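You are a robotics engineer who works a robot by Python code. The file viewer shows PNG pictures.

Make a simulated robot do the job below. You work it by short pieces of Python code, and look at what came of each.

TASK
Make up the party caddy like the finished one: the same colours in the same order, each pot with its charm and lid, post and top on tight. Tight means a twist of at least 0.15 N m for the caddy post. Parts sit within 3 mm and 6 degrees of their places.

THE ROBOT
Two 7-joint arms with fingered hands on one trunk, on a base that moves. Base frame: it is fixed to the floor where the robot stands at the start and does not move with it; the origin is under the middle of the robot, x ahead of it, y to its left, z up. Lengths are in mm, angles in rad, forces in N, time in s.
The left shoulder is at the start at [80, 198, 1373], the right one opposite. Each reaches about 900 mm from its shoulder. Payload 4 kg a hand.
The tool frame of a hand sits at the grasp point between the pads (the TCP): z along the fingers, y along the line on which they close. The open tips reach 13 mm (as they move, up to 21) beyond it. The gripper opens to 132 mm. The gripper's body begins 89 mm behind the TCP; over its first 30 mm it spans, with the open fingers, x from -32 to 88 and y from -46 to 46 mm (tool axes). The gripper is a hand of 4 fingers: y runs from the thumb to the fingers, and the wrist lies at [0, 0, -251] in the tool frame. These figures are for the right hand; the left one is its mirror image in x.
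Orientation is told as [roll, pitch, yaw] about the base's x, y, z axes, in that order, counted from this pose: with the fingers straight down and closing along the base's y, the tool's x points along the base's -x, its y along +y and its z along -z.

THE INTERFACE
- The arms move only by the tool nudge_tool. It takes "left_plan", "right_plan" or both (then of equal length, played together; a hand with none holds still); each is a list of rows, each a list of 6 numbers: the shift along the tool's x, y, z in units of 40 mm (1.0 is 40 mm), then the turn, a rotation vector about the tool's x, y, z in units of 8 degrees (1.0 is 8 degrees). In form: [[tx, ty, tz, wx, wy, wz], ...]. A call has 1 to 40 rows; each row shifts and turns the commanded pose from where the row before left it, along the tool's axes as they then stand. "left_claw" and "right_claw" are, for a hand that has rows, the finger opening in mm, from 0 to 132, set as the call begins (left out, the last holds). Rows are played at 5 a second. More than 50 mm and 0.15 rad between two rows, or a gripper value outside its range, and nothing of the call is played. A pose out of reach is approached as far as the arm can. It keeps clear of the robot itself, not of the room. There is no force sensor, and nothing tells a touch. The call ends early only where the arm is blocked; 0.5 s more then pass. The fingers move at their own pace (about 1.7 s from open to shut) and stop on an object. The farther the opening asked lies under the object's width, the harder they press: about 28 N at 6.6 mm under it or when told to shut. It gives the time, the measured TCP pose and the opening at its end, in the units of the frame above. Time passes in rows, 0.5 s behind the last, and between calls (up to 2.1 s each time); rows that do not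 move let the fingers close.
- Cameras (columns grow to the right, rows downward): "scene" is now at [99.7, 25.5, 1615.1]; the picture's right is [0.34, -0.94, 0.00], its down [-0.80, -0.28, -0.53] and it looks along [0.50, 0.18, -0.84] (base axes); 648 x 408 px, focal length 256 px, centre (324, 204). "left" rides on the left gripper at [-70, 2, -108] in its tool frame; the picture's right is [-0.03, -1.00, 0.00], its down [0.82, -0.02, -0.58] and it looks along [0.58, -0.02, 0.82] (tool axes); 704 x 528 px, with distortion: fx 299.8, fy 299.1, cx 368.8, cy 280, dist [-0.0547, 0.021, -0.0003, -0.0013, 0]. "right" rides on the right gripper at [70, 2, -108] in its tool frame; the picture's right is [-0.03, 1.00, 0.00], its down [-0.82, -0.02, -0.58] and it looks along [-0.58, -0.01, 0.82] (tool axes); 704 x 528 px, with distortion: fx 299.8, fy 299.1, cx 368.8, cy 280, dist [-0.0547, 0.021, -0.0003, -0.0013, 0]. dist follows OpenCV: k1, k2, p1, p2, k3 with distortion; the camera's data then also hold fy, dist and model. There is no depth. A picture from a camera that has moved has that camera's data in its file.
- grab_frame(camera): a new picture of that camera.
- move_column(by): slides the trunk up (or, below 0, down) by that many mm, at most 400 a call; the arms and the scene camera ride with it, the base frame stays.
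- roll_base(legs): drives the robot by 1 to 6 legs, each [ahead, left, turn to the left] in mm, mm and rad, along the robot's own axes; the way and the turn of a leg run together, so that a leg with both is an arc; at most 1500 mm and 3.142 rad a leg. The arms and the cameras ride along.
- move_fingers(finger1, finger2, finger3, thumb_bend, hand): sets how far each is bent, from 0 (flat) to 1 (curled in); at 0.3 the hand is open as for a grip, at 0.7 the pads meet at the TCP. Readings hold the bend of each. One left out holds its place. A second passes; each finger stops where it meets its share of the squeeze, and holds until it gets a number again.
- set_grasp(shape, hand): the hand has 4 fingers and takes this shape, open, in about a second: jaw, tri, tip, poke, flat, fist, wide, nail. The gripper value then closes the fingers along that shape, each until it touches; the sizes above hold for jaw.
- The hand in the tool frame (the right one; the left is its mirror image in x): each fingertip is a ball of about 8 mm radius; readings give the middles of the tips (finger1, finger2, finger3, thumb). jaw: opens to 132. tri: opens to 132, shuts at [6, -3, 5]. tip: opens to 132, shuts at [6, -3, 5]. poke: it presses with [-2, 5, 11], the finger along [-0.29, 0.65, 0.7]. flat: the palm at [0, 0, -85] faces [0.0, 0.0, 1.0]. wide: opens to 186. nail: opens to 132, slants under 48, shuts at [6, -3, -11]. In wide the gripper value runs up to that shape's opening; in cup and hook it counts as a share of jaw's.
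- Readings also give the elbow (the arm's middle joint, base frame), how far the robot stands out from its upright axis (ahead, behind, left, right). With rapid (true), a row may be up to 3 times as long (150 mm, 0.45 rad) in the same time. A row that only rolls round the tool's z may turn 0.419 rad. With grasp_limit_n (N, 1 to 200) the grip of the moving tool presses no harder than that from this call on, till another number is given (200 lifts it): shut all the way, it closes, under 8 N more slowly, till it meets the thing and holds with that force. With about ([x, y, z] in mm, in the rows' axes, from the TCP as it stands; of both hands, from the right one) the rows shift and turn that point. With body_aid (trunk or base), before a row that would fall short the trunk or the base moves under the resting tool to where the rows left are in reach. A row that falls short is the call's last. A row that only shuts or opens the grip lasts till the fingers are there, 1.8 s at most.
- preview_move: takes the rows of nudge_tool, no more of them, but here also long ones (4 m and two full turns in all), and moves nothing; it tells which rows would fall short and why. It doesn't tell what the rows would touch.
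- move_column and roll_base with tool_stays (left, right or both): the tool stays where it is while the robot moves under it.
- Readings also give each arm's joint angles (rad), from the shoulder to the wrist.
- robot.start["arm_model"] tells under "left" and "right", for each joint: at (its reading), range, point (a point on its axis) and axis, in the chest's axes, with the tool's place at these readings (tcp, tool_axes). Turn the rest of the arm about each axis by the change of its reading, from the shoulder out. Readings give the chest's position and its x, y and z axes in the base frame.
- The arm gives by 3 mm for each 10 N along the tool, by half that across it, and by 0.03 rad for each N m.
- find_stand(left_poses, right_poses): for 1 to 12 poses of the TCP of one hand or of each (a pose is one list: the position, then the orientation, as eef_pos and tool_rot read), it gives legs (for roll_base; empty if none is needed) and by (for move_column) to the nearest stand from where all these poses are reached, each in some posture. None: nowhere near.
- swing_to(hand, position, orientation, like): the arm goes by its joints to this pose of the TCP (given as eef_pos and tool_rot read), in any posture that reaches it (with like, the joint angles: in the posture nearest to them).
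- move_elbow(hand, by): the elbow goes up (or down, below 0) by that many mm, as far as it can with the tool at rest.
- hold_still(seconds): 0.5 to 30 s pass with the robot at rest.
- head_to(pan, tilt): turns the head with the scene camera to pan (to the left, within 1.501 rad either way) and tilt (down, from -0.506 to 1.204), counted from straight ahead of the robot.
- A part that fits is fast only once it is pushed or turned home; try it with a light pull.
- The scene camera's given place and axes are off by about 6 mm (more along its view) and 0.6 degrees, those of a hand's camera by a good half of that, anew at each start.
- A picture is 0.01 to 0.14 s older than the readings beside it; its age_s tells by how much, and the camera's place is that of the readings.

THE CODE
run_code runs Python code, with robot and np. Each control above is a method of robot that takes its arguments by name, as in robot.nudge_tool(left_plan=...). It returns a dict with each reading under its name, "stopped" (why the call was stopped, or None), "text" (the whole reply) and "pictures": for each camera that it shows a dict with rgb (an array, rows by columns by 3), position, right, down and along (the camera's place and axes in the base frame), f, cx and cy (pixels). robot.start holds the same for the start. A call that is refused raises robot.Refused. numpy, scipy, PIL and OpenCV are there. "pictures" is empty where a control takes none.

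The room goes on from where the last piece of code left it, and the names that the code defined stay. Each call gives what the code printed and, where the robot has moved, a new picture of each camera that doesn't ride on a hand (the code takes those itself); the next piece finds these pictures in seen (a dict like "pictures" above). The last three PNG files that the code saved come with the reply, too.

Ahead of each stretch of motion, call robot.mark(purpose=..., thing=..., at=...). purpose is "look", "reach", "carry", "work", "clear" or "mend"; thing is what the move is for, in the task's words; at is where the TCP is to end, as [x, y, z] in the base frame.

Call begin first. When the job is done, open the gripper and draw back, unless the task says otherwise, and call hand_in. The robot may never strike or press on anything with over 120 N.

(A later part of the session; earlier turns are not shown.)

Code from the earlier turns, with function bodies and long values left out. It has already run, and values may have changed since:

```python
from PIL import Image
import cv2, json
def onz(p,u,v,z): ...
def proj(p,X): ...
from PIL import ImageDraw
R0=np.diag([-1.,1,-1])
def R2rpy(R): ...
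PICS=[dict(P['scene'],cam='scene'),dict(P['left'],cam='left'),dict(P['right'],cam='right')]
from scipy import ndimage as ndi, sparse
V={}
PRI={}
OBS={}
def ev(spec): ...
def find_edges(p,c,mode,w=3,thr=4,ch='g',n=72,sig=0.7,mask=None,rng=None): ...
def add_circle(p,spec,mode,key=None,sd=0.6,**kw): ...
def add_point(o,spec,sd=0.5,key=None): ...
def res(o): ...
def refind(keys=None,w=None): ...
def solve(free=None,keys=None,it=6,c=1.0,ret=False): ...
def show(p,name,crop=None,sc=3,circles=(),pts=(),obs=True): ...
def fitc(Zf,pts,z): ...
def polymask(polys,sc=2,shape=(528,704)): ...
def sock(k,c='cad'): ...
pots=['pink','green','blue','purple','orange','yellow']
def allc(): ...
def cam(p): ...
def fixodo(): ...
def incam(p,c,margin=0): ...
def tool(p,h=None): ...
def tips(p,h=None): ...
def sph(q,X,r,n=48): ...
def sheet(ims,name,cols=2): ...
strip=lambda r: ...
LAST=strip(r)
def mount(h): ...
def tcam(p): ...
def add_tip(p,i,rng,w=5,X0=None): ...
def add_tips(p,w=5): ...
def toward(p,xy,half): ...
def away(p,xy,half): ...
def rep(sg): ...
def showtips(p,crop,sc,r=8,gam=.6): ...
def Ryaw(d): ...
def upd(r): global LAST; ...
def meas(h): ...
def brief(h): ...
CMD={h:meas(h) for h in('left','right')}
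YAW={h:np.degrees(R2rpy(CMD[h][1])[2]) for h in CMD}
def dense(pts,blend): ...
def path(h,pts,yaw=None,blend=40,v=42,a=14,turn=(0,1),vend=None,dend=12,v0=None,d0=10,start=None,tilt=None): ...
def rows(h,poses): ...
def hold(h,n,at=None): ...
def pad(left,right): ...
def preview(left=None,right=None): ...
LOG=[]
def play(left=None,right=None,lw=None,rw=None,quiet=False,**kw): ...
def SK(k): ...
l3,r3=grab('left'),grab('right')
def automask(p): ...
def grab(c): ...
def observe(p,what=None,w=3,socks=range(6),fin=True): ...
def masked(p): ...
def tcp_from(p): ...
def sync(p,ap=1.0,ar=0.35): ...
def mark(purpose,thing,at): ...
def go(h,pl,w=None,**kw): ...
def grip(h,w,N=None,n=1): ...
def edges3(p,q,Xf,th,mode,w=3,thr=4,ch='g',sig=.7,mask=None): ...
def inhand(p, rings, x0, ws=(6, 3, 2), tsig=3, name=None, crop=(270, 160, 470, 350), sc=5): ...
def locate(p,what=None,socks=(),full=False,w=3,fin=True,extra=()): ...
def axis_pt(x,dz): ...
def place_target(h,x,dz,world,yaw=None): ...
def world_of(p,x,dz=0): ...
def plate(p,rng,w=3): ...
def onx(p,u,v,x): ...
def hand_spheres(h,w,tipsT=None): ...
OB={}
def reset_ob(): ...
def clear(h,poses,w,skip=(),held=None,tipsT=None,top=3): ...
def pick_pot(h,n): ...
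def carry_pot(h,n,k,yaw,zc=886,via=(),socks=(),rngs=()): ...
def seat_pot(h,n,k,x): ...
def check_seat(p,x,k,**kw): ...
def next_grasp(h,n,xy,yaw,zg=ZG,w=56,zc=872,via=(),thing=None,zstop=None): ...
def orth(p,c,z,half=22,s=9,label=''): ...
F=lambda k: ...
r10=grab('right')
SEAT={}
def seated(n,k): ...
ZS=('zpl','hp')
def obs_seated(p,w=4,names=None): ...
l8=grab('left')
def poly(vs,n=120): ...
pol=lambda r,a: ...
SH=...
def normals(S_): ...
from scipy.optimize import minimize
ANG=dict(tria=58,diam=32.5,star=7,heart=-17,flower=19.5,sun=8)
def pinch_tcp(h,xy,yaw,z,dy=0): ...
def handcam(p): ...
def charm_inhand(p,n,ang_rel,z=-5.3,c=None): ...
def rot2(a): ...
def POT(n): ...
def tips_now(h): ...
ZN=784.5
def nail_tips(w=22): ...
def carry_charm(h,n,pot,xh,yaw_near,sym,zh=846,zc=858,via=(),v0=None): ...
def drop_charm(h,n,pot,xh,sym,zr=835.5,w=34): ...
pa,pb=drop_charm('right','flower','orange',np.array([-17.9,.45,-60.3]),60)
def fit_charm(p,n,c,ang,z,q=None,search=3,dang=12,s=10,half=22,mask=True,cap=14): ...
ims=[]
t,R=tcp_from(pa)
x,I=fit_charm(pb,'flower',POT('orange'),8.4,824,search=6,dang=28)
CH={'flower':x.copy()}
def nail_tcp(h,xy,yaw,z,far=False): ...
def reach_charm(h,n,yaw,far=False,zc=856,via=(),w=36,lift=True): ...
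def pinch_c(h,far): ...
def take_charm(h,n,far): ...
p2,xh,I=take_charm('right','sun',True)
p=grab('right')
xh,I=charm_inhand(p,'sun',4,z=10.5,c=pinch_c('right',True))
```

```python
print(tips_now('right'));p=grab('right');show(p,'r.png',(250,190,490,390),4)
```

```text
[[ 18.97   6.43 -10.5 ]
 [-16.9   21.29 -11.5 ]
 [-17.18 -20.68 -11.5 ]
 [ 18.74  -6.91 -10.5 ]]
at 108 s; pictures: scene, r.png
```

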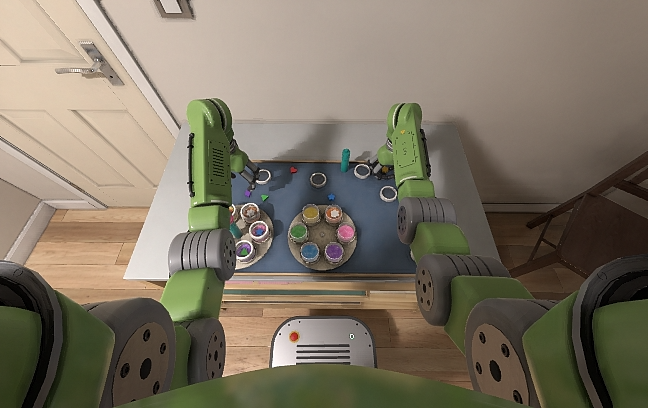

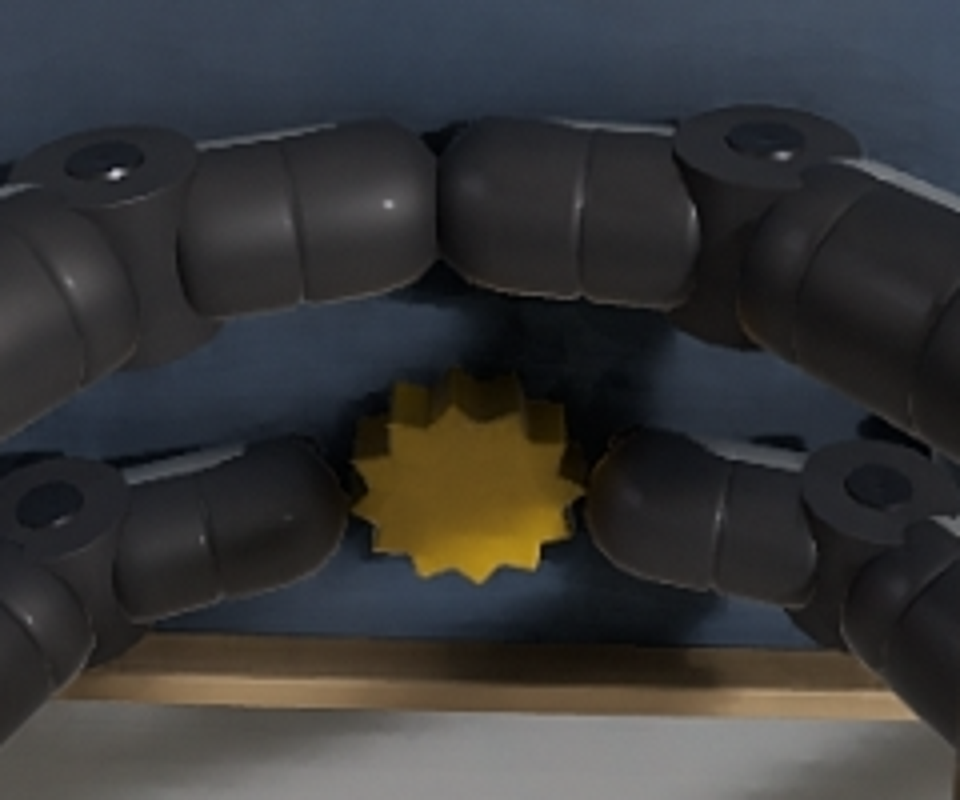

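```python
mark('carry','sun charm into the blue pot',[*POT('blue'),836])
go('right',path('right',[CMD['right'][0]+[0,0,18]],v=6,a=4))
p=grab('right');xh,I=charm_inhand(p,'sun',4,z=10.5,c=pinch_c('right',True));I.save('s.png');show(p,'r.png',(250,190,490,390),4)
```

```text
right t=109.7 pos [750.3 136.4 802.8] err [-1.59 -1.26  0.3 ] rpy [-0.23  0.23 12.03] rerr [-0.27  0.18  0.03] w 8.4 q [0.04 0.55 0.33 0.81 2.43 2.09 0.77] chest z 1277.5
   tips [[18.5, 3.9, -11.1], [-17.9, 18.8, -10.4], [-17.9, -18.3, -10.6], [18.0, -8.2, -11.7]]
charm sun p 49 [17.62  0.4   5.63] q 0.74
at 110 s; pictures: scene, s.png, r.png
```

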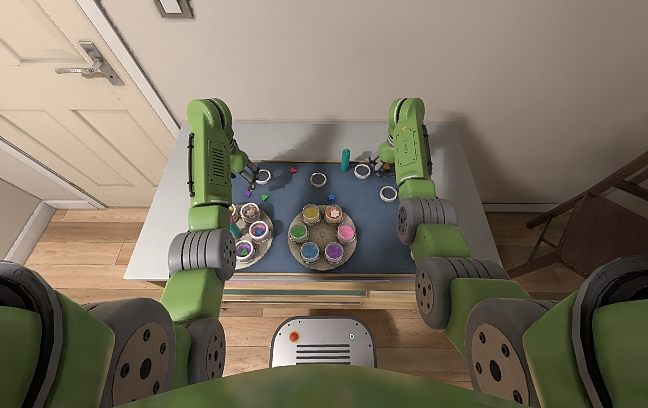

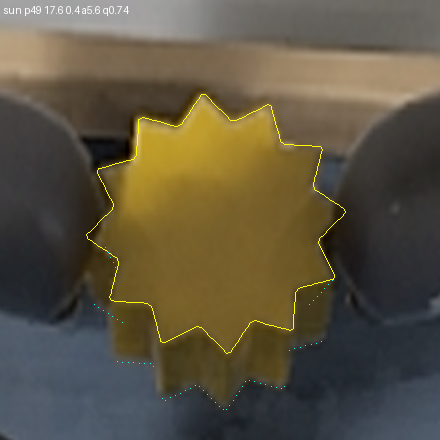

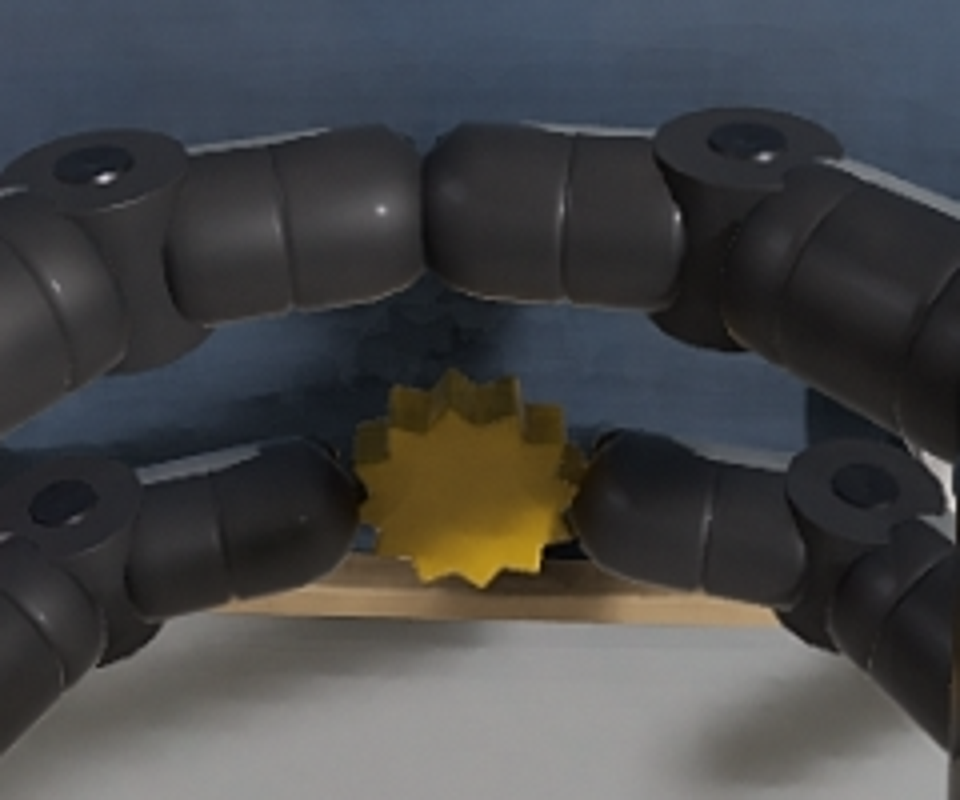

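```python
def aim(pot,k): return .5*(POT(pot)+SK(k)) if False else POT(pot)
def bring_charm(h,n,pot,xh,yaw_near,sym,zr=837.5,zc=858,via=(),v0=None):
    yaw=8.4-xh[2];yaw+=sym*np.round((yaw_near-yaw)/sym)
    T=np.r_[POT(pot)-rot2(yaw)@xh[:2],zr];mark('carry','%s charm into the %s pot'%(n,pot),T);OB.pop(n,None)
    pl=path(h,[[*CMD[h][0][:2],zc]]+[[*v_,zc] for v_ in via]+[[*T[:2],zc],T],yaw,blend=[(35,40)]+[80]*len(via)+[(45,14)],turn=(25,-16),v0=v0,d0=18,v=38,a=11,vend=5,dend=9)
    c=clear(h,pl,24,skip=['plate'],tipsT=nail_tips());print(c,'yaw',yaw);assert c[0][1]>3
    go(h,pl)
    p=grab(h);xh,I=charm_inhand(p,n,xh[2],z=10.5,c=xh[:2]);locate(p,extra=obs_seated(p))
    t,R=tcp_from(p);off=(t+R@R0@[*xh[:2],10.5])[:2]-POT(pot);print('tcp-cmd',t-CMD[h][0],'charm off',off,'angle',(xh[2]+YAW[h]-8.4+sym/2)%sym-sym/2)
    return p,xh,I,off
def release_charm(h,n,pot,xh,off,sym,dz=-2,w=34,dang=0):
    pl=path(h,[CMD[h][0]+[-off[0],-off[1],dz]],YAW[h]+dang,v=5,a=6)
    go(h,pl);pa=grab(h);locate(pa,extra=obs_seated(pa));t,R=tcp_from(pa);print('before release',(t+R@R0@[*xh[:2],10.5])[:2]-POT(pot),t[2])
    grip(h,w)
    pb=grab(h);locate(pb,extra=obs_seated(pb));print('tcp-cmd',tcp_from(pb)[0]-CMD[h][0])
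    x,I=fit_charm(pb,n,POT(pot),8.4,824,search=6,dang=min(28,sym/2));CH[n]=x;print('LANDED',x[:2]-POT(pot),x[2]-8.4)
    return pb,I
p,xh,I,off=bring_charm('right','sun','blue',xh,5,30)
I.save('s.png');show(p,'r.png',(200,150,540,400),4)
```

```text
[('blue', 4.5), ('purple', 18.5), ('knob', 21.8)] yaw 2.771726501426091
right t=113.8 pos [404.2 344.5 837. ] err [-1.04  0.73 -0.5 ] rpy [ 0.   -0.06  2.98] rerr [ 0.   -0.06  0.21] w 8.4 q [-0.78 -0.33  0.76  1.63  1.87  2.84  1.18] chest z 1276.4
   tips [[18.5, 3.9, -11.1], [-17.9, 18.8, -10.4], [-17.9, -18.3, -10.6], [18.0, -8.2, -11.7]]
charm sun p 50 [17.49  0.48  6.73] q 0.70
pic 50 corr [ 0.   -0.21 -0.33 -0.2   0.93  0.  ] +- [0.26 0.19 0.37] n 202 med|r| 0.09
tcp-cmd [-1.4  -0.13  0.82] charm off [-1.53  0.03] angle 1.1049748551989254
at 114 s; pictures: scene, s.png, r.png
```

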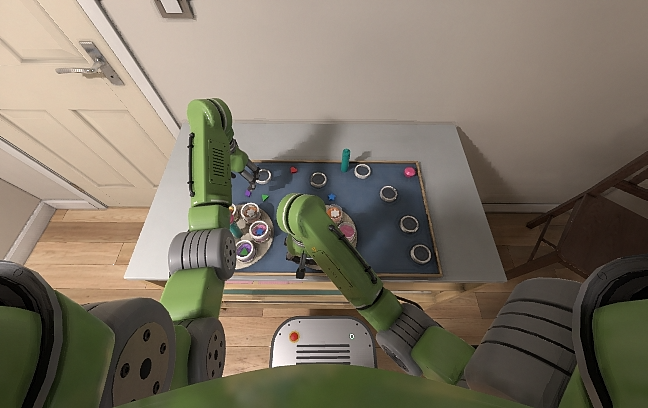

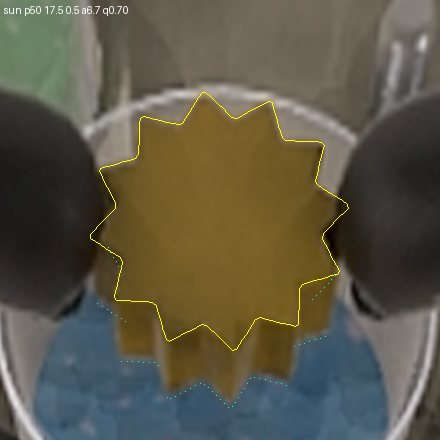

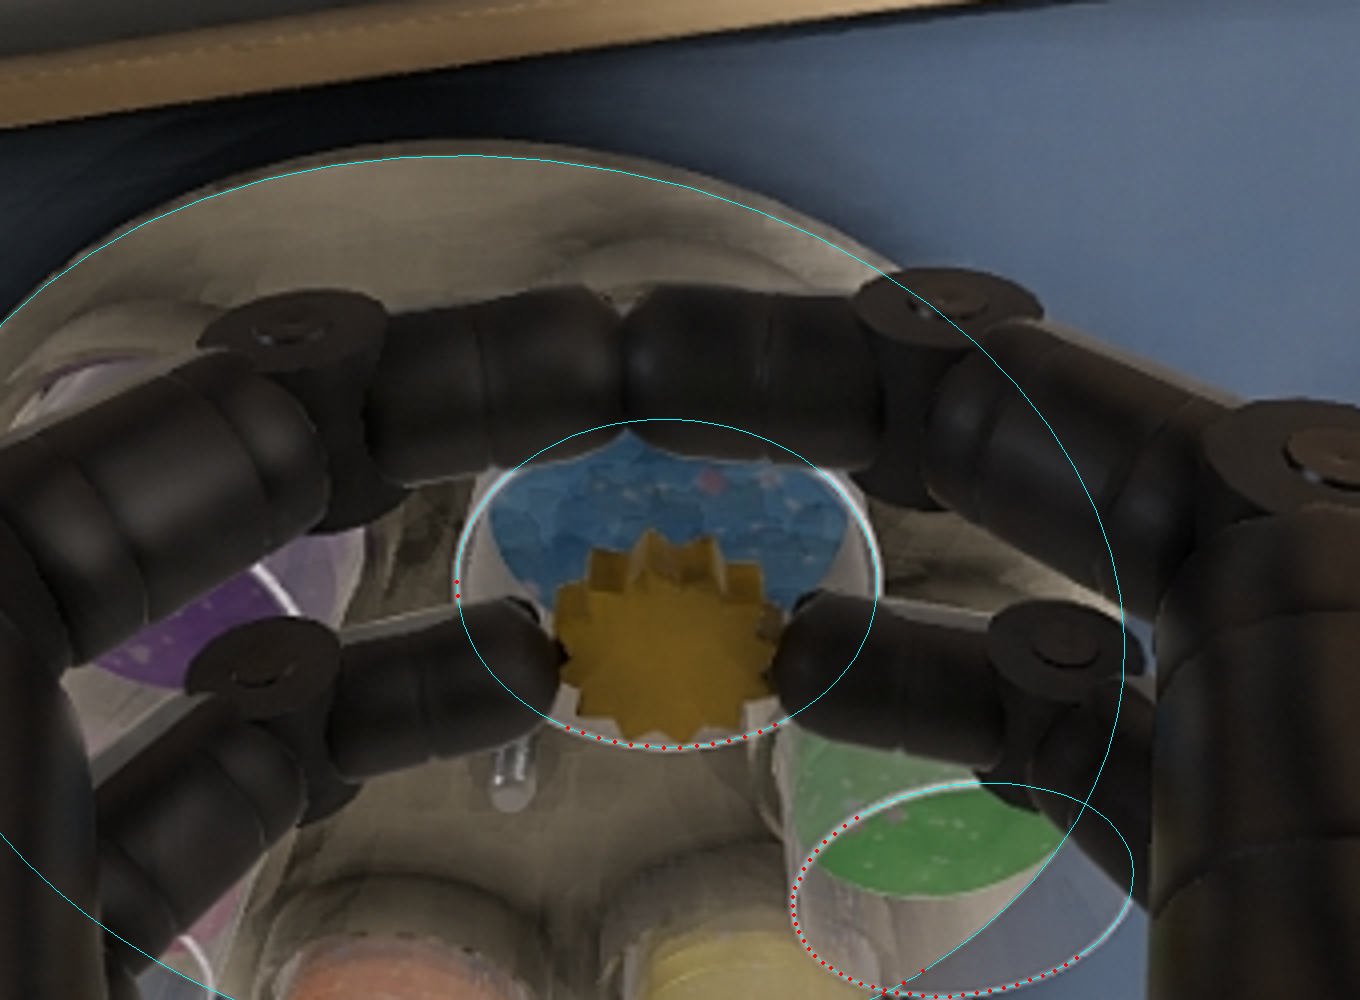

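```python
def charm_off(h,n,pot,xh):
    p=grab(h);xh,I=charm_inhand(p,n,xh[2],z=10.5,c=xh[:2]);locate(p,extra=obs_seated(p))
    t,R=tcp_from(p);off=(t+R@R0@[*xh[:2],10.5])[:2]-POT(pot);print('tcp-cmd',t-CMD[h][0],'charm off',off);return xh,off
xh,off=charm_off('right','sun','blue',xh)
pb,I=release_charm('right','sun','blue',xh,off,30,dz=-2.5,dang=-1);I.save('s.png');show(pb,'r.png',(200,150,540,400),4)
```

```text
charm sun p 51 [17.58  0.47  6.82] q 0.69
pic 51 corr [-0.06 -0.13 -0.25 -0.05  0.76  0.03] +- [0.26 0.19 0.37] n 202 med|r| 0.08
tcp-cmd [-1.19 -0.25  0.8 ] charm off [-1.22 -0.1 ]
right t=117.1 pos [405.1 345.6 835.2] err [-1.36  1.73  0.2 ] rpy [-0.17  0.11  1.89] rerr [-0.18  0.11  0.12] w 8.4 q [-0.77 -0.31  0.73  1.63  1.87  2.83  1.2 ] chest z 1276.4
   tips [[18.5, 3.9, -11.1], [-17.9, 18.8, -10.4], [-17.9, -18.3, -10.6], [18.0, -8.2, -11.7]]
pic 52 corr [ 0.1  -0.38 -0.05 -0.32  0.35 -0.89] +- [0.26 0.19 0.37] n 185 med|r| 0.07
before release [-0.33  0.24] 835.3561376886652
right t=118.7 pos [404.9 345.5 835.5] err [-1.56  1.63  0.5 ] rpy [-0.23  0.06  2.12] rerr [-0.23  0.05  0.35] w 32.2 q [-0.77 -0.32  0.73  1.64  1.87  2.83  1.2 ] chest z 1276.4
   tips [[17.8, 25.1, -10.5], [-17.1, 24.8, -11.2], [-18.4, -25.0, -11.2], [17.7, -24.6, -10.1]]
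pic 53 corr [ 0.08 -0.07  0.16 -0.75  0.78 -0.76] +- [0.21 0.19 0.27] n 233 med|r| 0.09
tcp-cmd [-1.4   0.21  0.51]
charm sun p 53 [423.8  345.08  10.45] q 0.72
LANDED [0.98 0.06] 2.0456712317138166
at 119 s; pictures: scene, s.png, r.png
```

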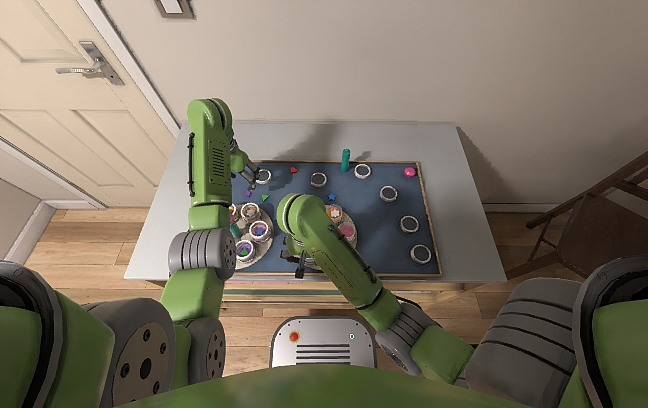

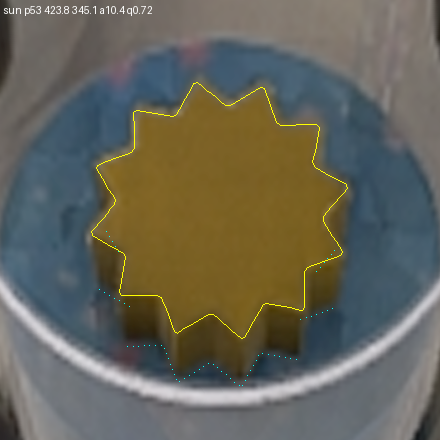

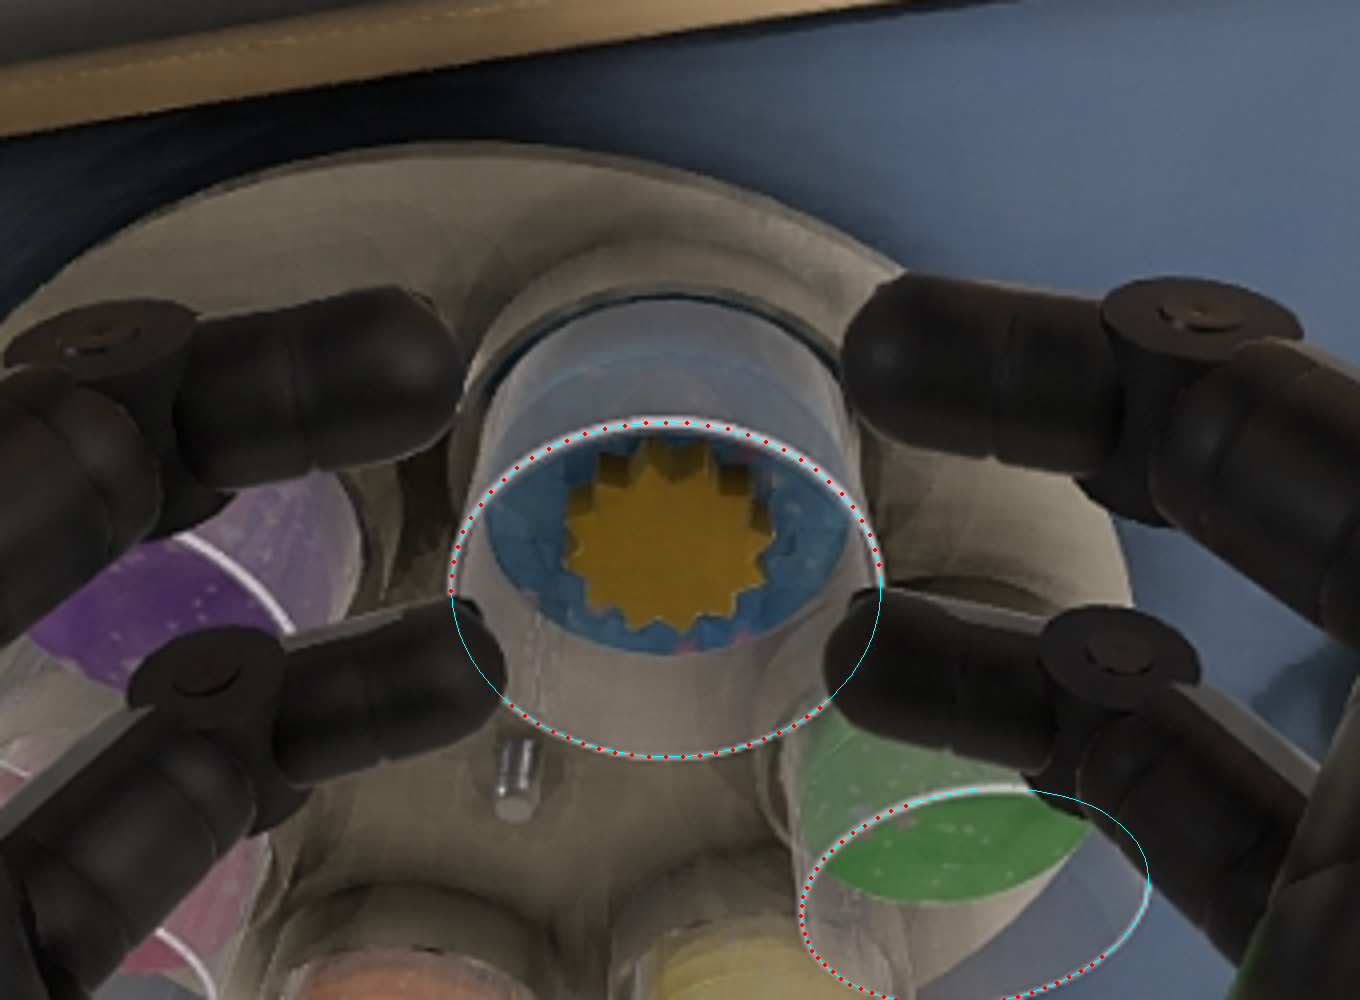

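```python
print(onx(pb,500,228.75,28))
_hs=hand_spheres
def hand_spheres(h,w,tipsT=None):
    if tipsT is None or tipsT[0][2]>-5: return _hs(h,w,tipsT)
    out=[]
    for x,y,z in tipsT:
        s=np.sign(y);yt=abs(y);J1=np.array([x,s*(yt+22),-19]);J2=np.array([x,s*(yt+30),-50]);J3=np.array([x,s*36,-85])
        for (A,ra),(B,rb) in(((np.array([x,y,z]),8),(J1,10.5)),((J1,10.5),(J2,12)),((J2,12),(J3,12))):
            for t in np.linspace(0,1,5): out.append([*(A+(B-A)*t),ra+(rb-ra)*t])
    return np.r_[np.array(out),_hs(h,w)[60:]]
CMD['right']=(CMD['right'][0]+[-.6,0,.5],CMD['right'][1])
def take_charm(h,n,far):
    grip(h,0,5,n=4)
    mark('carry',n+' charm',CMD[h][0]+[0,0,18])
    go(h,path(h,[CMD[h][0]+[0,0,18]],v=7,a=5))
    p=grab(h);xh,I=charm_inhand(p,n,ANG[n]-YAW[h],z=10.5,c=pinch_c(h,far));return p,xh,I
p=reach_charm('right','star',27.3)
p2,xh,I=take_charm('right','star',False);I.save('s.png')
sheet([show(q_,None,(250,150,490,350),3.3) for q_ in(p,p2)],'r.png')
```

```text
[ 28.    44.54 -21.51]
[('blue', 2.6), ('star', 5.0), ('purple', 6.6), ('lidE', 8.3)]
right t=121.7 pos [644.4 319.  785.6] err [0.1  0.04 1.1 ] rpy [-0.17  0.11 27.1 ] rerr [-0.21  0.02 -0.2 ] w 35.6 q [-0.35  0.35  0.36  1.04  2.36  2.19  0.83] chest z 1276.5
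   tips [[18.3, 26.0, -10.8], [-17.6, 26.3, -11.8], [-18.1, -25.6, -11.3], [18.0, -25.9, -10.1]]
pic 54 corr [-0.63 -0.47  0.38  0.35  0.4  -0.57] +- [0.11 0.21 0.14] n 133 med|r| 0.11
tcp [644.74 319.02 785.8 ] [0.45 0.06 1.3 ]
right t=123.0 pos [644.3 318.9 785.4] err [ 0.   -0.06  0.9 ] rpy [-0.23  0.11 27.1 ] rerr [-0.26 -0.   -0.2 ] w 16.9 q [-0.35  0.35  0.36  1.04  2.36  2.19  0.83] chest z 1276.5
   tips [[17.7, 20.0, -10.7], [-18.7, 9.9, -11.0], [-17.7, -9.8, -11.2], [18.2, -22.7, -10.9]]
right t=124.2 pos [644.1 318.5 802. ] err [-0.2  -0.46 -0.5 ] rpy [-0.17  0.11 27.1 ] rerr [-0.21  0.02 -0.2 ] w 9.1 q [-0.35  0.34  0.41  1.06  2.32  2.27  0.79] chest z 1276.5
   tips [[18.6, 19.6, -10.3], [-18.2, 6.7, -11.5], [-18.2, -6.5, -11.5], [18.8, -17.4, -9.6]]
charm star p 55 [-18.6    2.29 -15.67] q 0.81
at 124 s; pictures: scene, s.png, r.png
```

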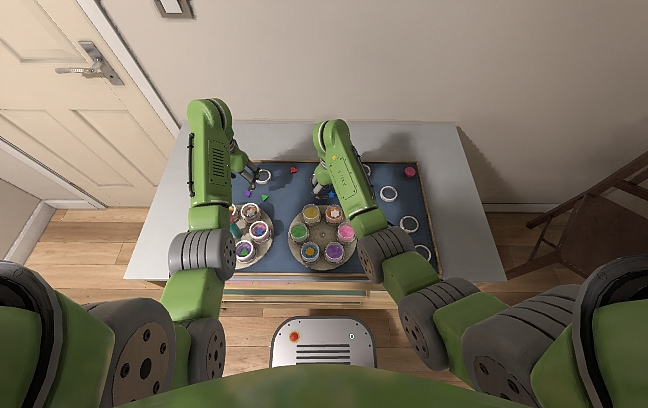

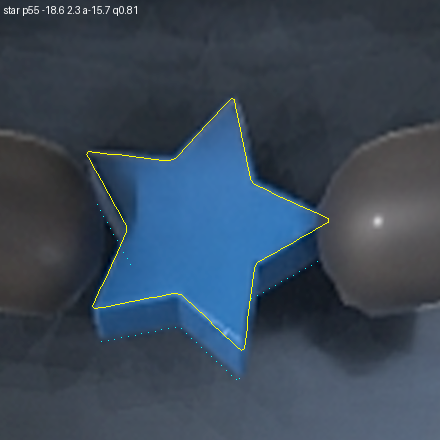

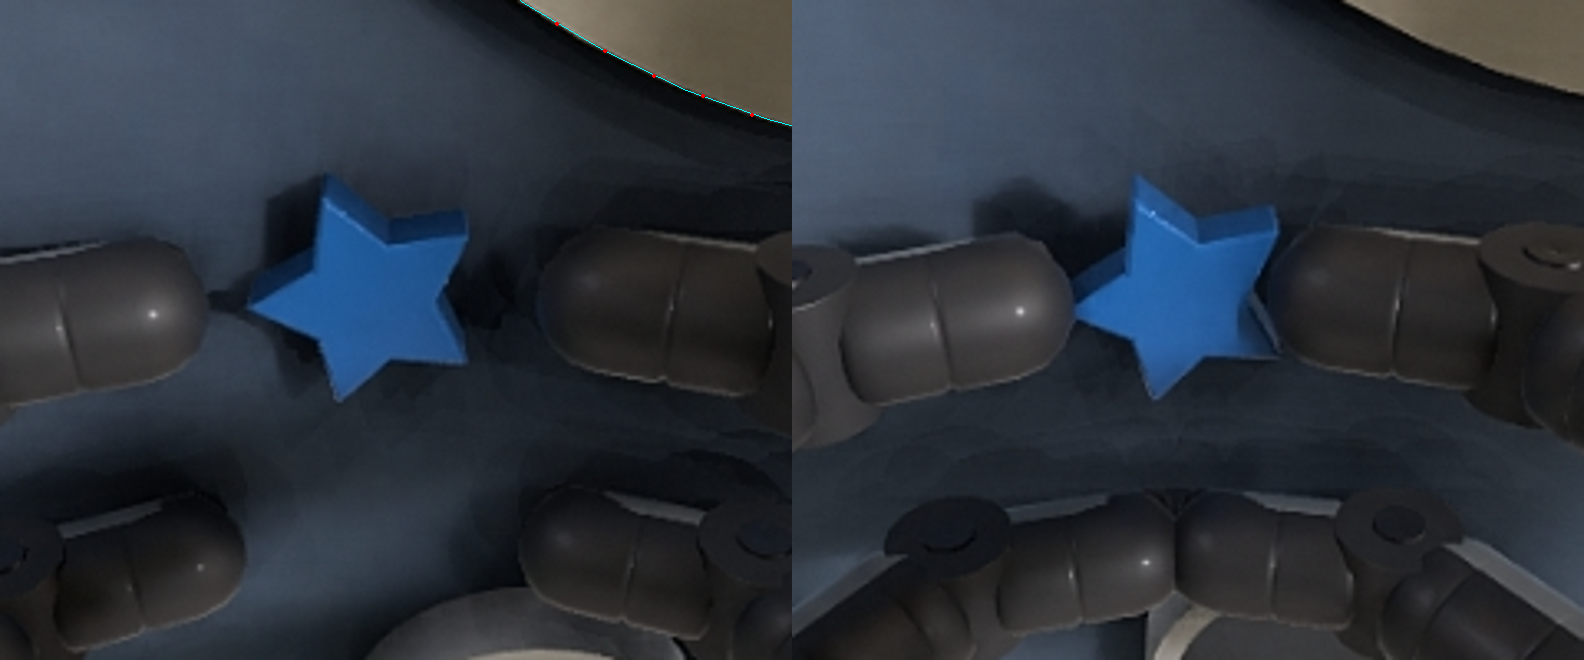

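```python
p,xh,I,off=bring_charm('right','star','pink',xh,24,72)
off=off-rot2(YAW['right'])@[0,.6]
pb,I2=release_charm('right','star','pink',xh,off,72,dz=-2.5,dang=-((xh[2]+YAW['right']-8.4+36)%72-36)-1);sheet([I,I2],'s.png');show(pb,'r.png',(200,100,540,350),4)
```

```text
[('pink', 4.5), ('orange', 5.4), ('lidE', 13.0)] yaw 24.06830334813891
right t=126.5 pos [517.2 255.6 836.5] err [-0.59 -0.02 -1.  ] rpy [-0.06  0.06 24.01] rerr [-0.08  0.03 -0.06] w 9.4 q [-0.36 -0.29  0.82  1.48  1.99  2.7   0.53] chest z 1276.5
   tips [[17.4, 19.2, -10.5], [-18.2, 6.7, -11.5], [-18.2, -6.5, -11.5], [18.8, -17.4, -9.6]]
charm star p 56 [-18.15   1.81 -14.43] q 0.81
pic 56 corr [ 0.34 -0.12 -1.54  0.89  0.41 -1.68] +- [0.09 0.1  0.05] n 319 med|r| 0.15
tcp-cmd [ 0.57 -0.44 -1.5 ] charm off [ 1.16 -0.68] angle 1.2427645677296226
right t=127.0 pos [515.6 257.2 834. ] err [-0.79  0.36 -1.  ] rpy [-0.17  0.11 21.94] rerr [-0.2   0.04  0.12] w 9.4 q [-0.37 -0.28  0.8   1.49  2.    2.7   0.57] chest z 1276.4
   tips [[17.4, 19.2, -10.5], [-18.2, 6.7, -11.5], [-18.2, -6.5, -11.5], [18.8, -17.4, -9.6]]
pic 57 corr [ 0.11 -1.2   0.44 -1.62  3.98 -0.67] +- [0.12 0.09 0.07] n 293 med|r| 0.13
before release [-0.3   0.85] 833.7232728277992
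right t=129.1 pos [516.2 258.6 834.5] err [-0.19  1.76 -0.5 ] rpy [-0.06  0.11 21.94] rerr [-0.1   0.08  0.12] w 35.3 q [-0.37 -0.28  0.81  1.49  1.99  2.7   0.57] chest z 1275.7
   tips [[18.0, 27.0, -10.5], [-17.8, 25.8, -10.6], [-17.7, -24.7, -10.3], [18.0, -25.0, -10.8]]
pic 58 corr [-0.99  0.15 -0.23 -1.86  1.27  0.38] +- [0.11 0.1  0.07] n 294 med|r| 0.14
tcp-cmd [ 0.03  0.41 -0.84]
charm star p 58 [501.2  250.04   7.34] q 0.80
LANDED [ 1.32 -0.09] -1.0580024410013724
at 129 s; pictures: scene, s.png, r.png
```

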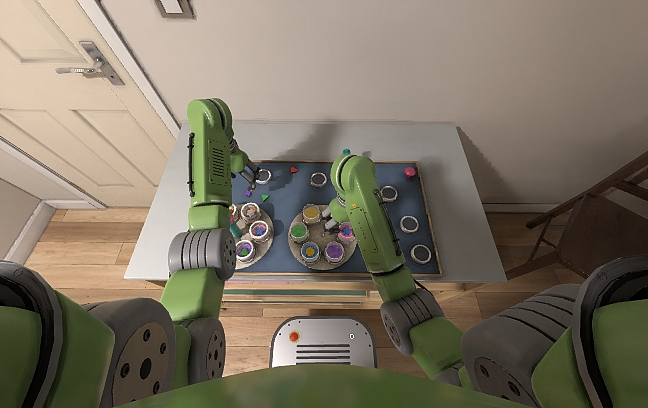

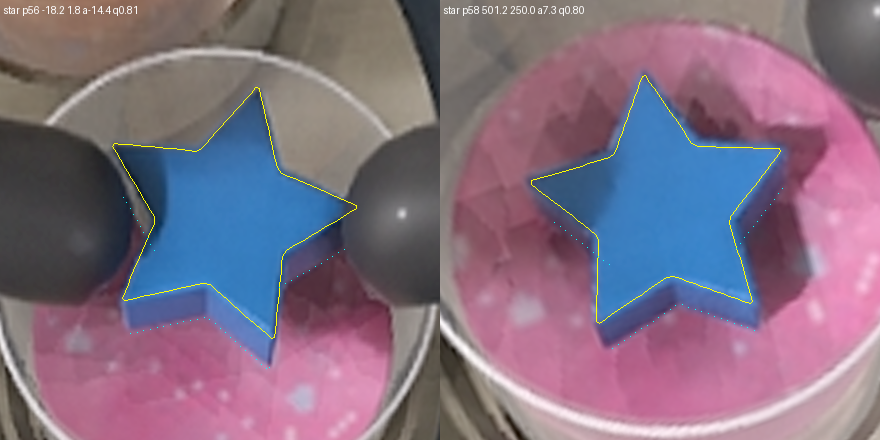

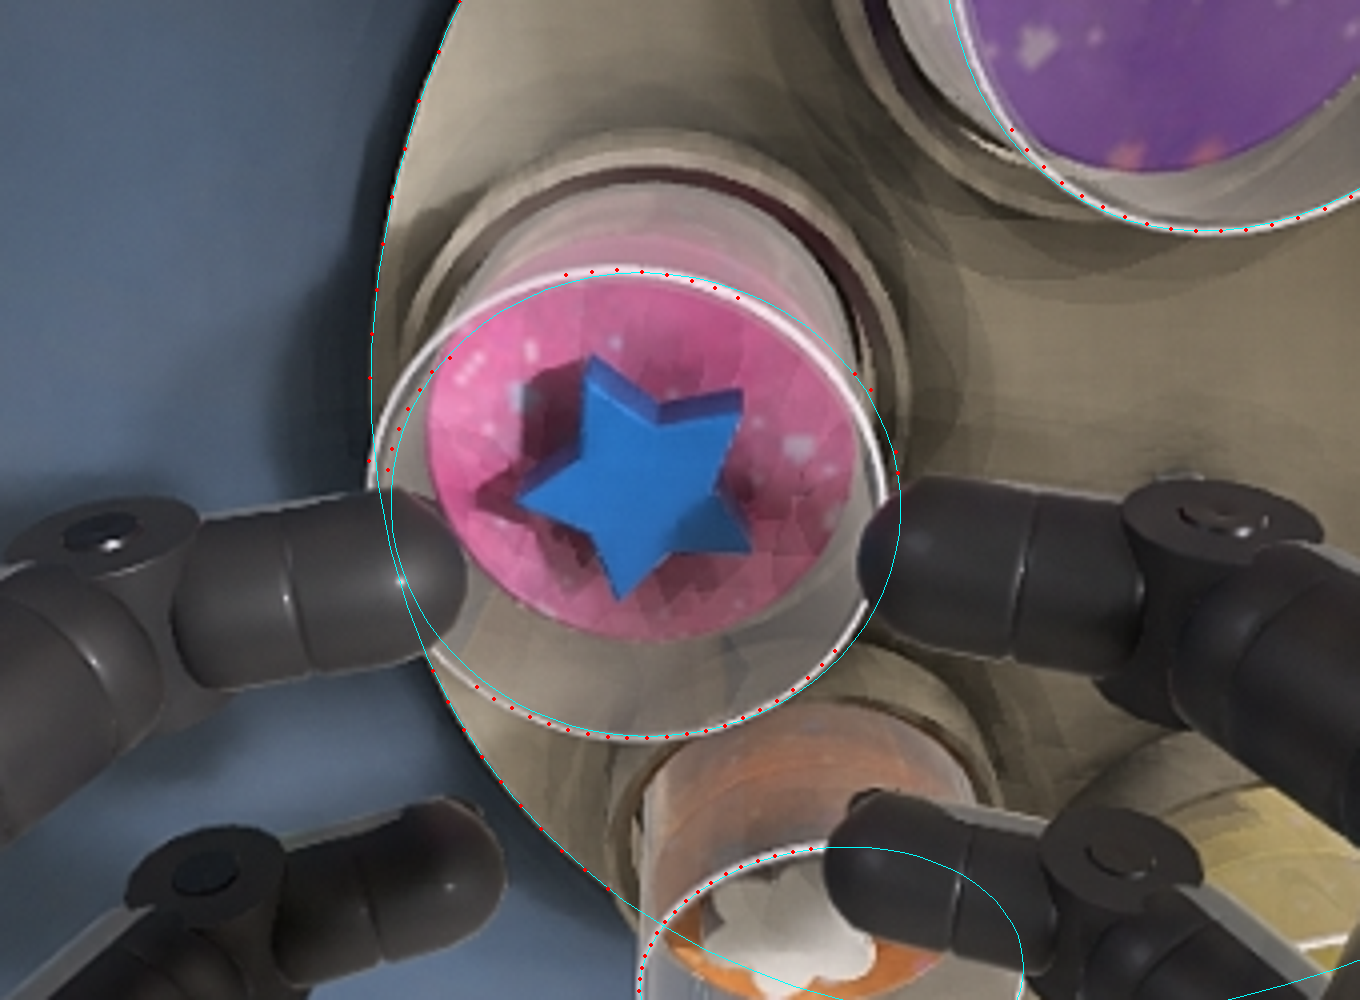

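```python
def moved(n):
    # a seated pot has shifted: keep old pictures on the old place
    old='S'+n;new=old+'_%d'%len(PICS);V[new]=V[old].copy();PRI[new]=PRI[old]
    for o in OBS.values():
        if old in o['deps']:
            o['deps']=[new if d==old else d for d in o['deps']];o['spec']=(new,)+o['spec'][1:]
for k in [k for k,o in OBS.items() if o.get('p') is pb and 'Spink' in o['deps']]: del OBS[k]
moved('pink');V['Spink']+=[.5,-1.5]
print('tray',onz(cam(r3),253/2,162/2,788),onz(cam(r10),274/2,494/2,788),onz(cam(r3),216/2,162/2,798),onz(cam(r10),235/2,485/2,798),onz(cam(l8),1060/2,570/2,788),onz(cam(l8),700/2,688/2,788))
mark('clear','star charm; right hand on to the first lid',[*V['lidA'],850])
pl=path('right',[[*CMD['right'][0][:2],858],[*V['lidA'],858],[*V['lidA'],845]],75,blend=[(14,35),(50,12)],turn=(15,-5))
print(clear('right',pl,36,tipsT=nail_tips(36)));go('right',pl,100,grasp_limit_n=200)
mark('reach','diamond charm',nail_tcp('left',V['diam'],-181,ZN))
upd(robot.set_grasp(shape='nail',hand='left'));brief('left')
for yaw in(-180.5,-111.5,-291.5):
  for far in(False,True):
    print(yaw,far,clear('left',(nail_tcp('left',V['diam'],yaw,ZN,far),Ryaw(yaw)),30,tipsT=nail_tips(30),top=4))
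for yaw in(-152.2,-212.2,-92.2,-272.2):
  for far in(False,True):
    print('tri',yaw,far,clear('left',(nail_tcp('left',V['tria'],yaw,ZN,far),Ryaw(yaw)),36,tipsT=nail_tips(36),top=4,skip=['diam']))
pr=grab('right');locate(pr);show(pr,'r.png',None,2)
```

```text
tray [424.56 -25.55 788.  ] [820.44  33.15 788.  ] [424.74 -28.02 798.  ] [820.43  24.21 798.  ] [665.62 721.81 788.  ] [732.87 578.4  788.  ]
[('pink', 2.0), ('orange', 3.4), ('purple', 21.5)]
right t=131.1 pos [486.2  90.3 857. ] err [11.1  65.89 12.  ] rpy [-0.29  0.06 61.54] rerr [ -0.16  -0.25 -13.46] w 98.7 q [ 0.11 -0.79  1.23  1.54  2.08  2.59 -0.5 ] chest z 1276.0
   tips [[17.9, 57.6, 5.6], [-17.7, 57.4, 6.5], [-18.4, -56.7, 5.6], [18.3, -58.3, 5.6]]
left t=132.0 pos [597.8 591.6 864.3] err [-0.38 -0.29 -1.31] rpy [ -0.23  -0.17 178.71] rerr [ 0.18  0.   -0.13] w 124.3 q [0.11 0.04 1.04 0.79 2.23 2.39 0.37] chest z 1276.0
   tips [[-18.3, 73.0, 6.1], [17.7, 73.1, 5.1], [18.3, -72.9, 4.9], [-18.7, -74.2, 4.8]]
-180.5 False [('tria', -2.9), ('diam', 1.0), ('lidF', 1.4), ('fin5', 34.5)]
-180.5 True [('tria', -2.9), ('finplate', -1.1), ('diam', 1.0), ('fin5', 7.8)]
-111.5 False [('lidF', -1.7), ('finplate', -0.4), ('diam', 1.0), ('fin0', 4.8)]
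-111.5 True [('finplate', -5.8), ('fin5', -3.4), ('lidF', -1.7), ('tria', 0.3)]
-291.5 False [('finplate', -5.8), ('fin5', -3.4), ('lidF', -1.7), ('tria', 0.3)]
-291.5 True [('lidF', -1.7), ('finplate', -0.4), ('diam', 1.0), ('fin0', 4.8)]
tri -152.2 False [('tria', 4.0), ('finplate', 5.9), ('lidF', 13.6), ('fin5', 21.7)]
tri -152.2 True [('fin5', -13.8), ('finplate', -8.5), ('tria', 4.0), ('fin0', 20.0)]
tri -212.2 False [('lidF', -7.6), ('tria', 4.0), ('finplate', 27.5), ('fin5', 34.5)]
tri -212.2 True [('finplate', -6.5), ('fin5', 1.2), ('tria', 4.0), ('fintop', 16.2)]
tri -92.2 False [('fin5', -14.8), ('finplate', -5.4), ('lidF', -5.0), ('tria', 4.0)]
tri -92.2 True [('fin5', -14.8), ('finplate', -4.0), ('tria', 4.0), ('lidF', 5.6)]
tri -272.2 False [('fin5', -14.8), ('finplate', -4.0), ('tria', 4.0), ('lidF', 5.6)]
tri -272.2 True [('fin5', -14.8), ('finplate', -5.4), ('lidF', -5.0), ('tria', 4.0)]
pic 59 corr [ 0.66  0.29 -0.26  0.38  0.68  1.03] +- [0.3  0.32 0.23] n 121 med|r| 0.13
at 132 s; pictures: scene, r.png
```

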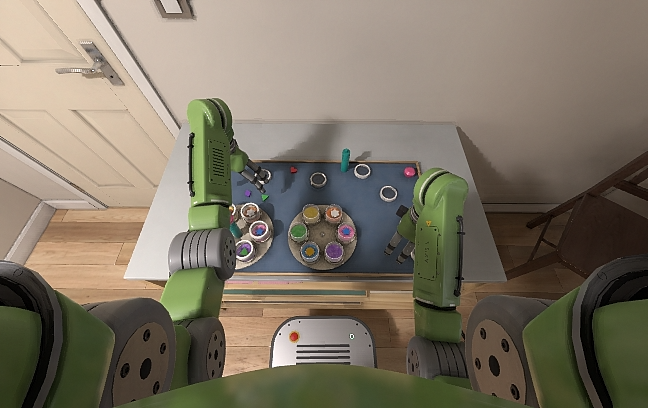

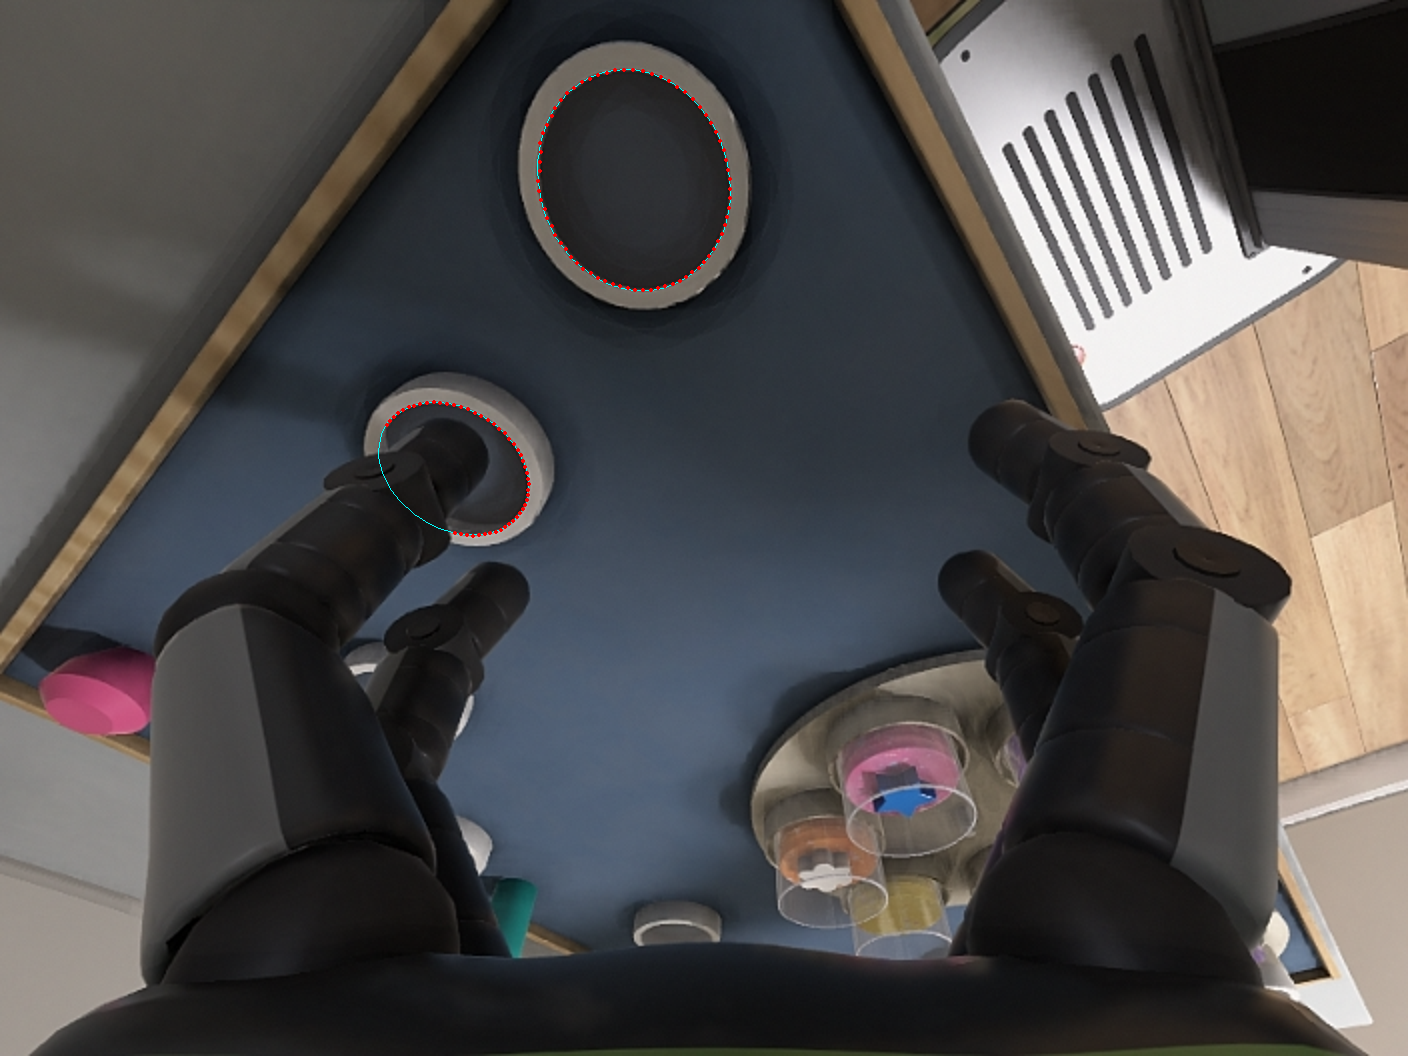

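```python
base=set(robot.start)
for st,c in LOG:
    ex={k:v for k,v in st.items() if k not in base}
    if ex: print(st['time_s'],ex)
print(robot.preview_move(right_plan=[[0,0,0,0,0,0]])['text']);print(tcp_from(pr)[0],np.degrees(R2rpy(tcp_from(pr)[1])),LAST['right_elbow'])
show(pr,'r.png',(350,320,520,480),7,[ev(('S'+n,ZS,'Rp')) for n in SEAT],obs=False)
```

```text
15.7 {"left joints allow a turn about the tool's z of": [3.665, -2.618], "right joints allow a turn about the tool's z of": [2.618, -3.665]}
17.7 {"right joints allow a turn about the tool's z of": [2.618, -3.84]}
19.0 {"right joints allow a turn about the tool's z of": [2.618, -3.84]}
21.0 {"right joints allow a turn about the tool's z of": [2.269, -4.189]}
22.5 {"right joints allow a turn about the tool's z of": [2.269, -4.189]}
23.8 {"right joints allow a turn about the tool's z of": [2.269, -4.189]}
26.3 {"right joints allow a turn about the tool's z of": [1.745, -4.538]}
27.5 {"right joints allow a turn about the tool's z of": [1.745, -4.712]}
28.8 {"right joints allow a turn about the tool's z of": [1.745, -4.712]}
31.3 {"right joints allow a turn about the tool's z of": [1.396, -5.061]}
32.8 {"right joints allow a turn about the tool's z of": [1.396, -5.061]}
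34.0 {"right joints allow a turn about the tool's z of": [1.396, -5.061]}
36.8 {"right joints allow a turn about the tool's z of": [2.269, -4.014]}
38.1 {"right joints allow a turn about the tool's z of": [2.269, -4.014]}
40.7 {"right joints allow a turn about the tool's z of": [1.92, -4.538]}
41.8 {"right joints allow a turn about the tool's z of": [1.92, -4.538]}
43.3 {"right joints allow a turn about the tool's z of": [1.92, -4.538]}
46.6 {"left joints allow a turn about the tool's z of": [3.665, -2.443], "right joints allow a turn about the tool's z of": [4.189, -2.443]}
47.7 {"left joints allow a turn about the tool's z of": [3.665, -2.443]}
51.6 {"left joints allow a turn about the tool's z of": [4.363, -2.094]}
52.9 {"left joints allow a turn about the tool's z of": [4.538, -1.92]}
54.1 {"left joints allow a turn about the tool's z of": [4.538, -1.92]}
57.9 {"left joints allow a turn about the tool's z of": [3.84, -2.269]}
59.9 {"left joints allow a turn about the tool's z of": [3.84, -2.269]}
63.6 {"left joints allow a turn about the tool's z of": [3.142, -3.316]}
64.7 {"left joints allow a turn about the tool's z of": [3.142, -3.316]}
65.9 {"left joints allow a turn about the tool's z of": [3.142, -3.316]}
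68.4 {"left joints allow a turn about the tool's z of": [2.967, -3.142]}
69.5 {"left joints allow a turn about the tool's z of": [2.967, -3.142]}
72.3 {"left joints allow a turn about the tool's z of": [3.316, -2.967]}
73.5 {"left joints allow a turn about the tool's z of": [3.491, -2.967]}
74.7 {"left joints allow a turn about the tool's z of": [3.491, -2.967]}
77.9 {"left joints allow a turn about the tool's z of": [3.665, -2.967]}
80.1 {"right joints allow a turn about the tool's z of": [4.014, -2.443]}
82.1 {"right joints allow a turn about the tool's z of": [3.665, -2.443]}
83.4 {"right joints allow a turn about the tool's z of": [3.665, -2.443]}
86.7 {"right joints allow a turn about the tool's z of": [3.316, -3.142]}
89.7 {"right joints allow a turn about the tool's z of": [4.014, -2.443]}
92.7 {"right joints allow a turn about the tool's z of": [3.84, -2.443]}
94.4 {"right joints allow a turn about the tool's z of": [3.665, -2.618]}
95.7 {"right joints allow a turn about the tool's z of": [3.665, -2.618]}
97.0 {"right joints allow a turn about the tool's z of": [3.84, -2.443]}
99.8 {"right joints allow a turn about the tool's z of": [3.316, -3.316]}
101.6 {"right joints allow a turn about the tool's z of": [3.316, -3.316]}
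103.1 {"right joints allow a turn about the tool's z of": [3.316, -3.316]}
106.2 {"right joints allow a turn about the tool's z of": [2.094, -3.84]}
107.5 {"right joints allow a turn about the tool's z of": [2.094, -3.84]}
108.4 {"right joints allow a turn about the tool's z of": [2.094, -3.84]}
109.7 {"right joints allow a turn about the tool's z of": [2.269, -3.84]}
113.8 {"right joints allow a turn about the tool's z of": [1.745, -4.712]}
117.1 {"right joints allow a turn about the tool's z of": [1.745, -4.712]}
118.7 {"right joints allow a turn about the tool's z of": [1.745, -4.712]}
121.7 {"right joints allow a turn about the tool's z of": [2.094, -4.014]}
123.0 {"right joints allow a turn about the tool's z of": [2.094, -4.014]}
124.2 {"right joints allow a turn about the tool's z of": [2.269, -4.014]}
126.5 {"right joints allow a turn about the tool's z of": [2.618, -3.84]}
127.0 {"right joints allow a turn about the tool's z of": [2.443, -4.014]}
129.1 {"right joints allow a turn about the tool's z of": [2.443, -4.014]}
131.1 {'right hand out of reach, approached as far as the arm can': "row 7 (row 7: the arm would meet the robot's body; short by 8.0 mm and 0.035 rad)", "right joints allow a turn about the tool's z of": [3.665, -0.524]}
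every row is in reach
right fingertips at the last pose, as now bent (base frame): [[427.0, 102.0, 851.0], [445.0, 134.0, 851.0], [545.0, 79.0, 851.0], [529.0, 47.0, 852.0]]
[486.58  89.03 856.5 ] [-0.16 -0.06 61.38] [187.7, 74.4, 1020.4]
at 132 s; pictures: scene, r.png
```

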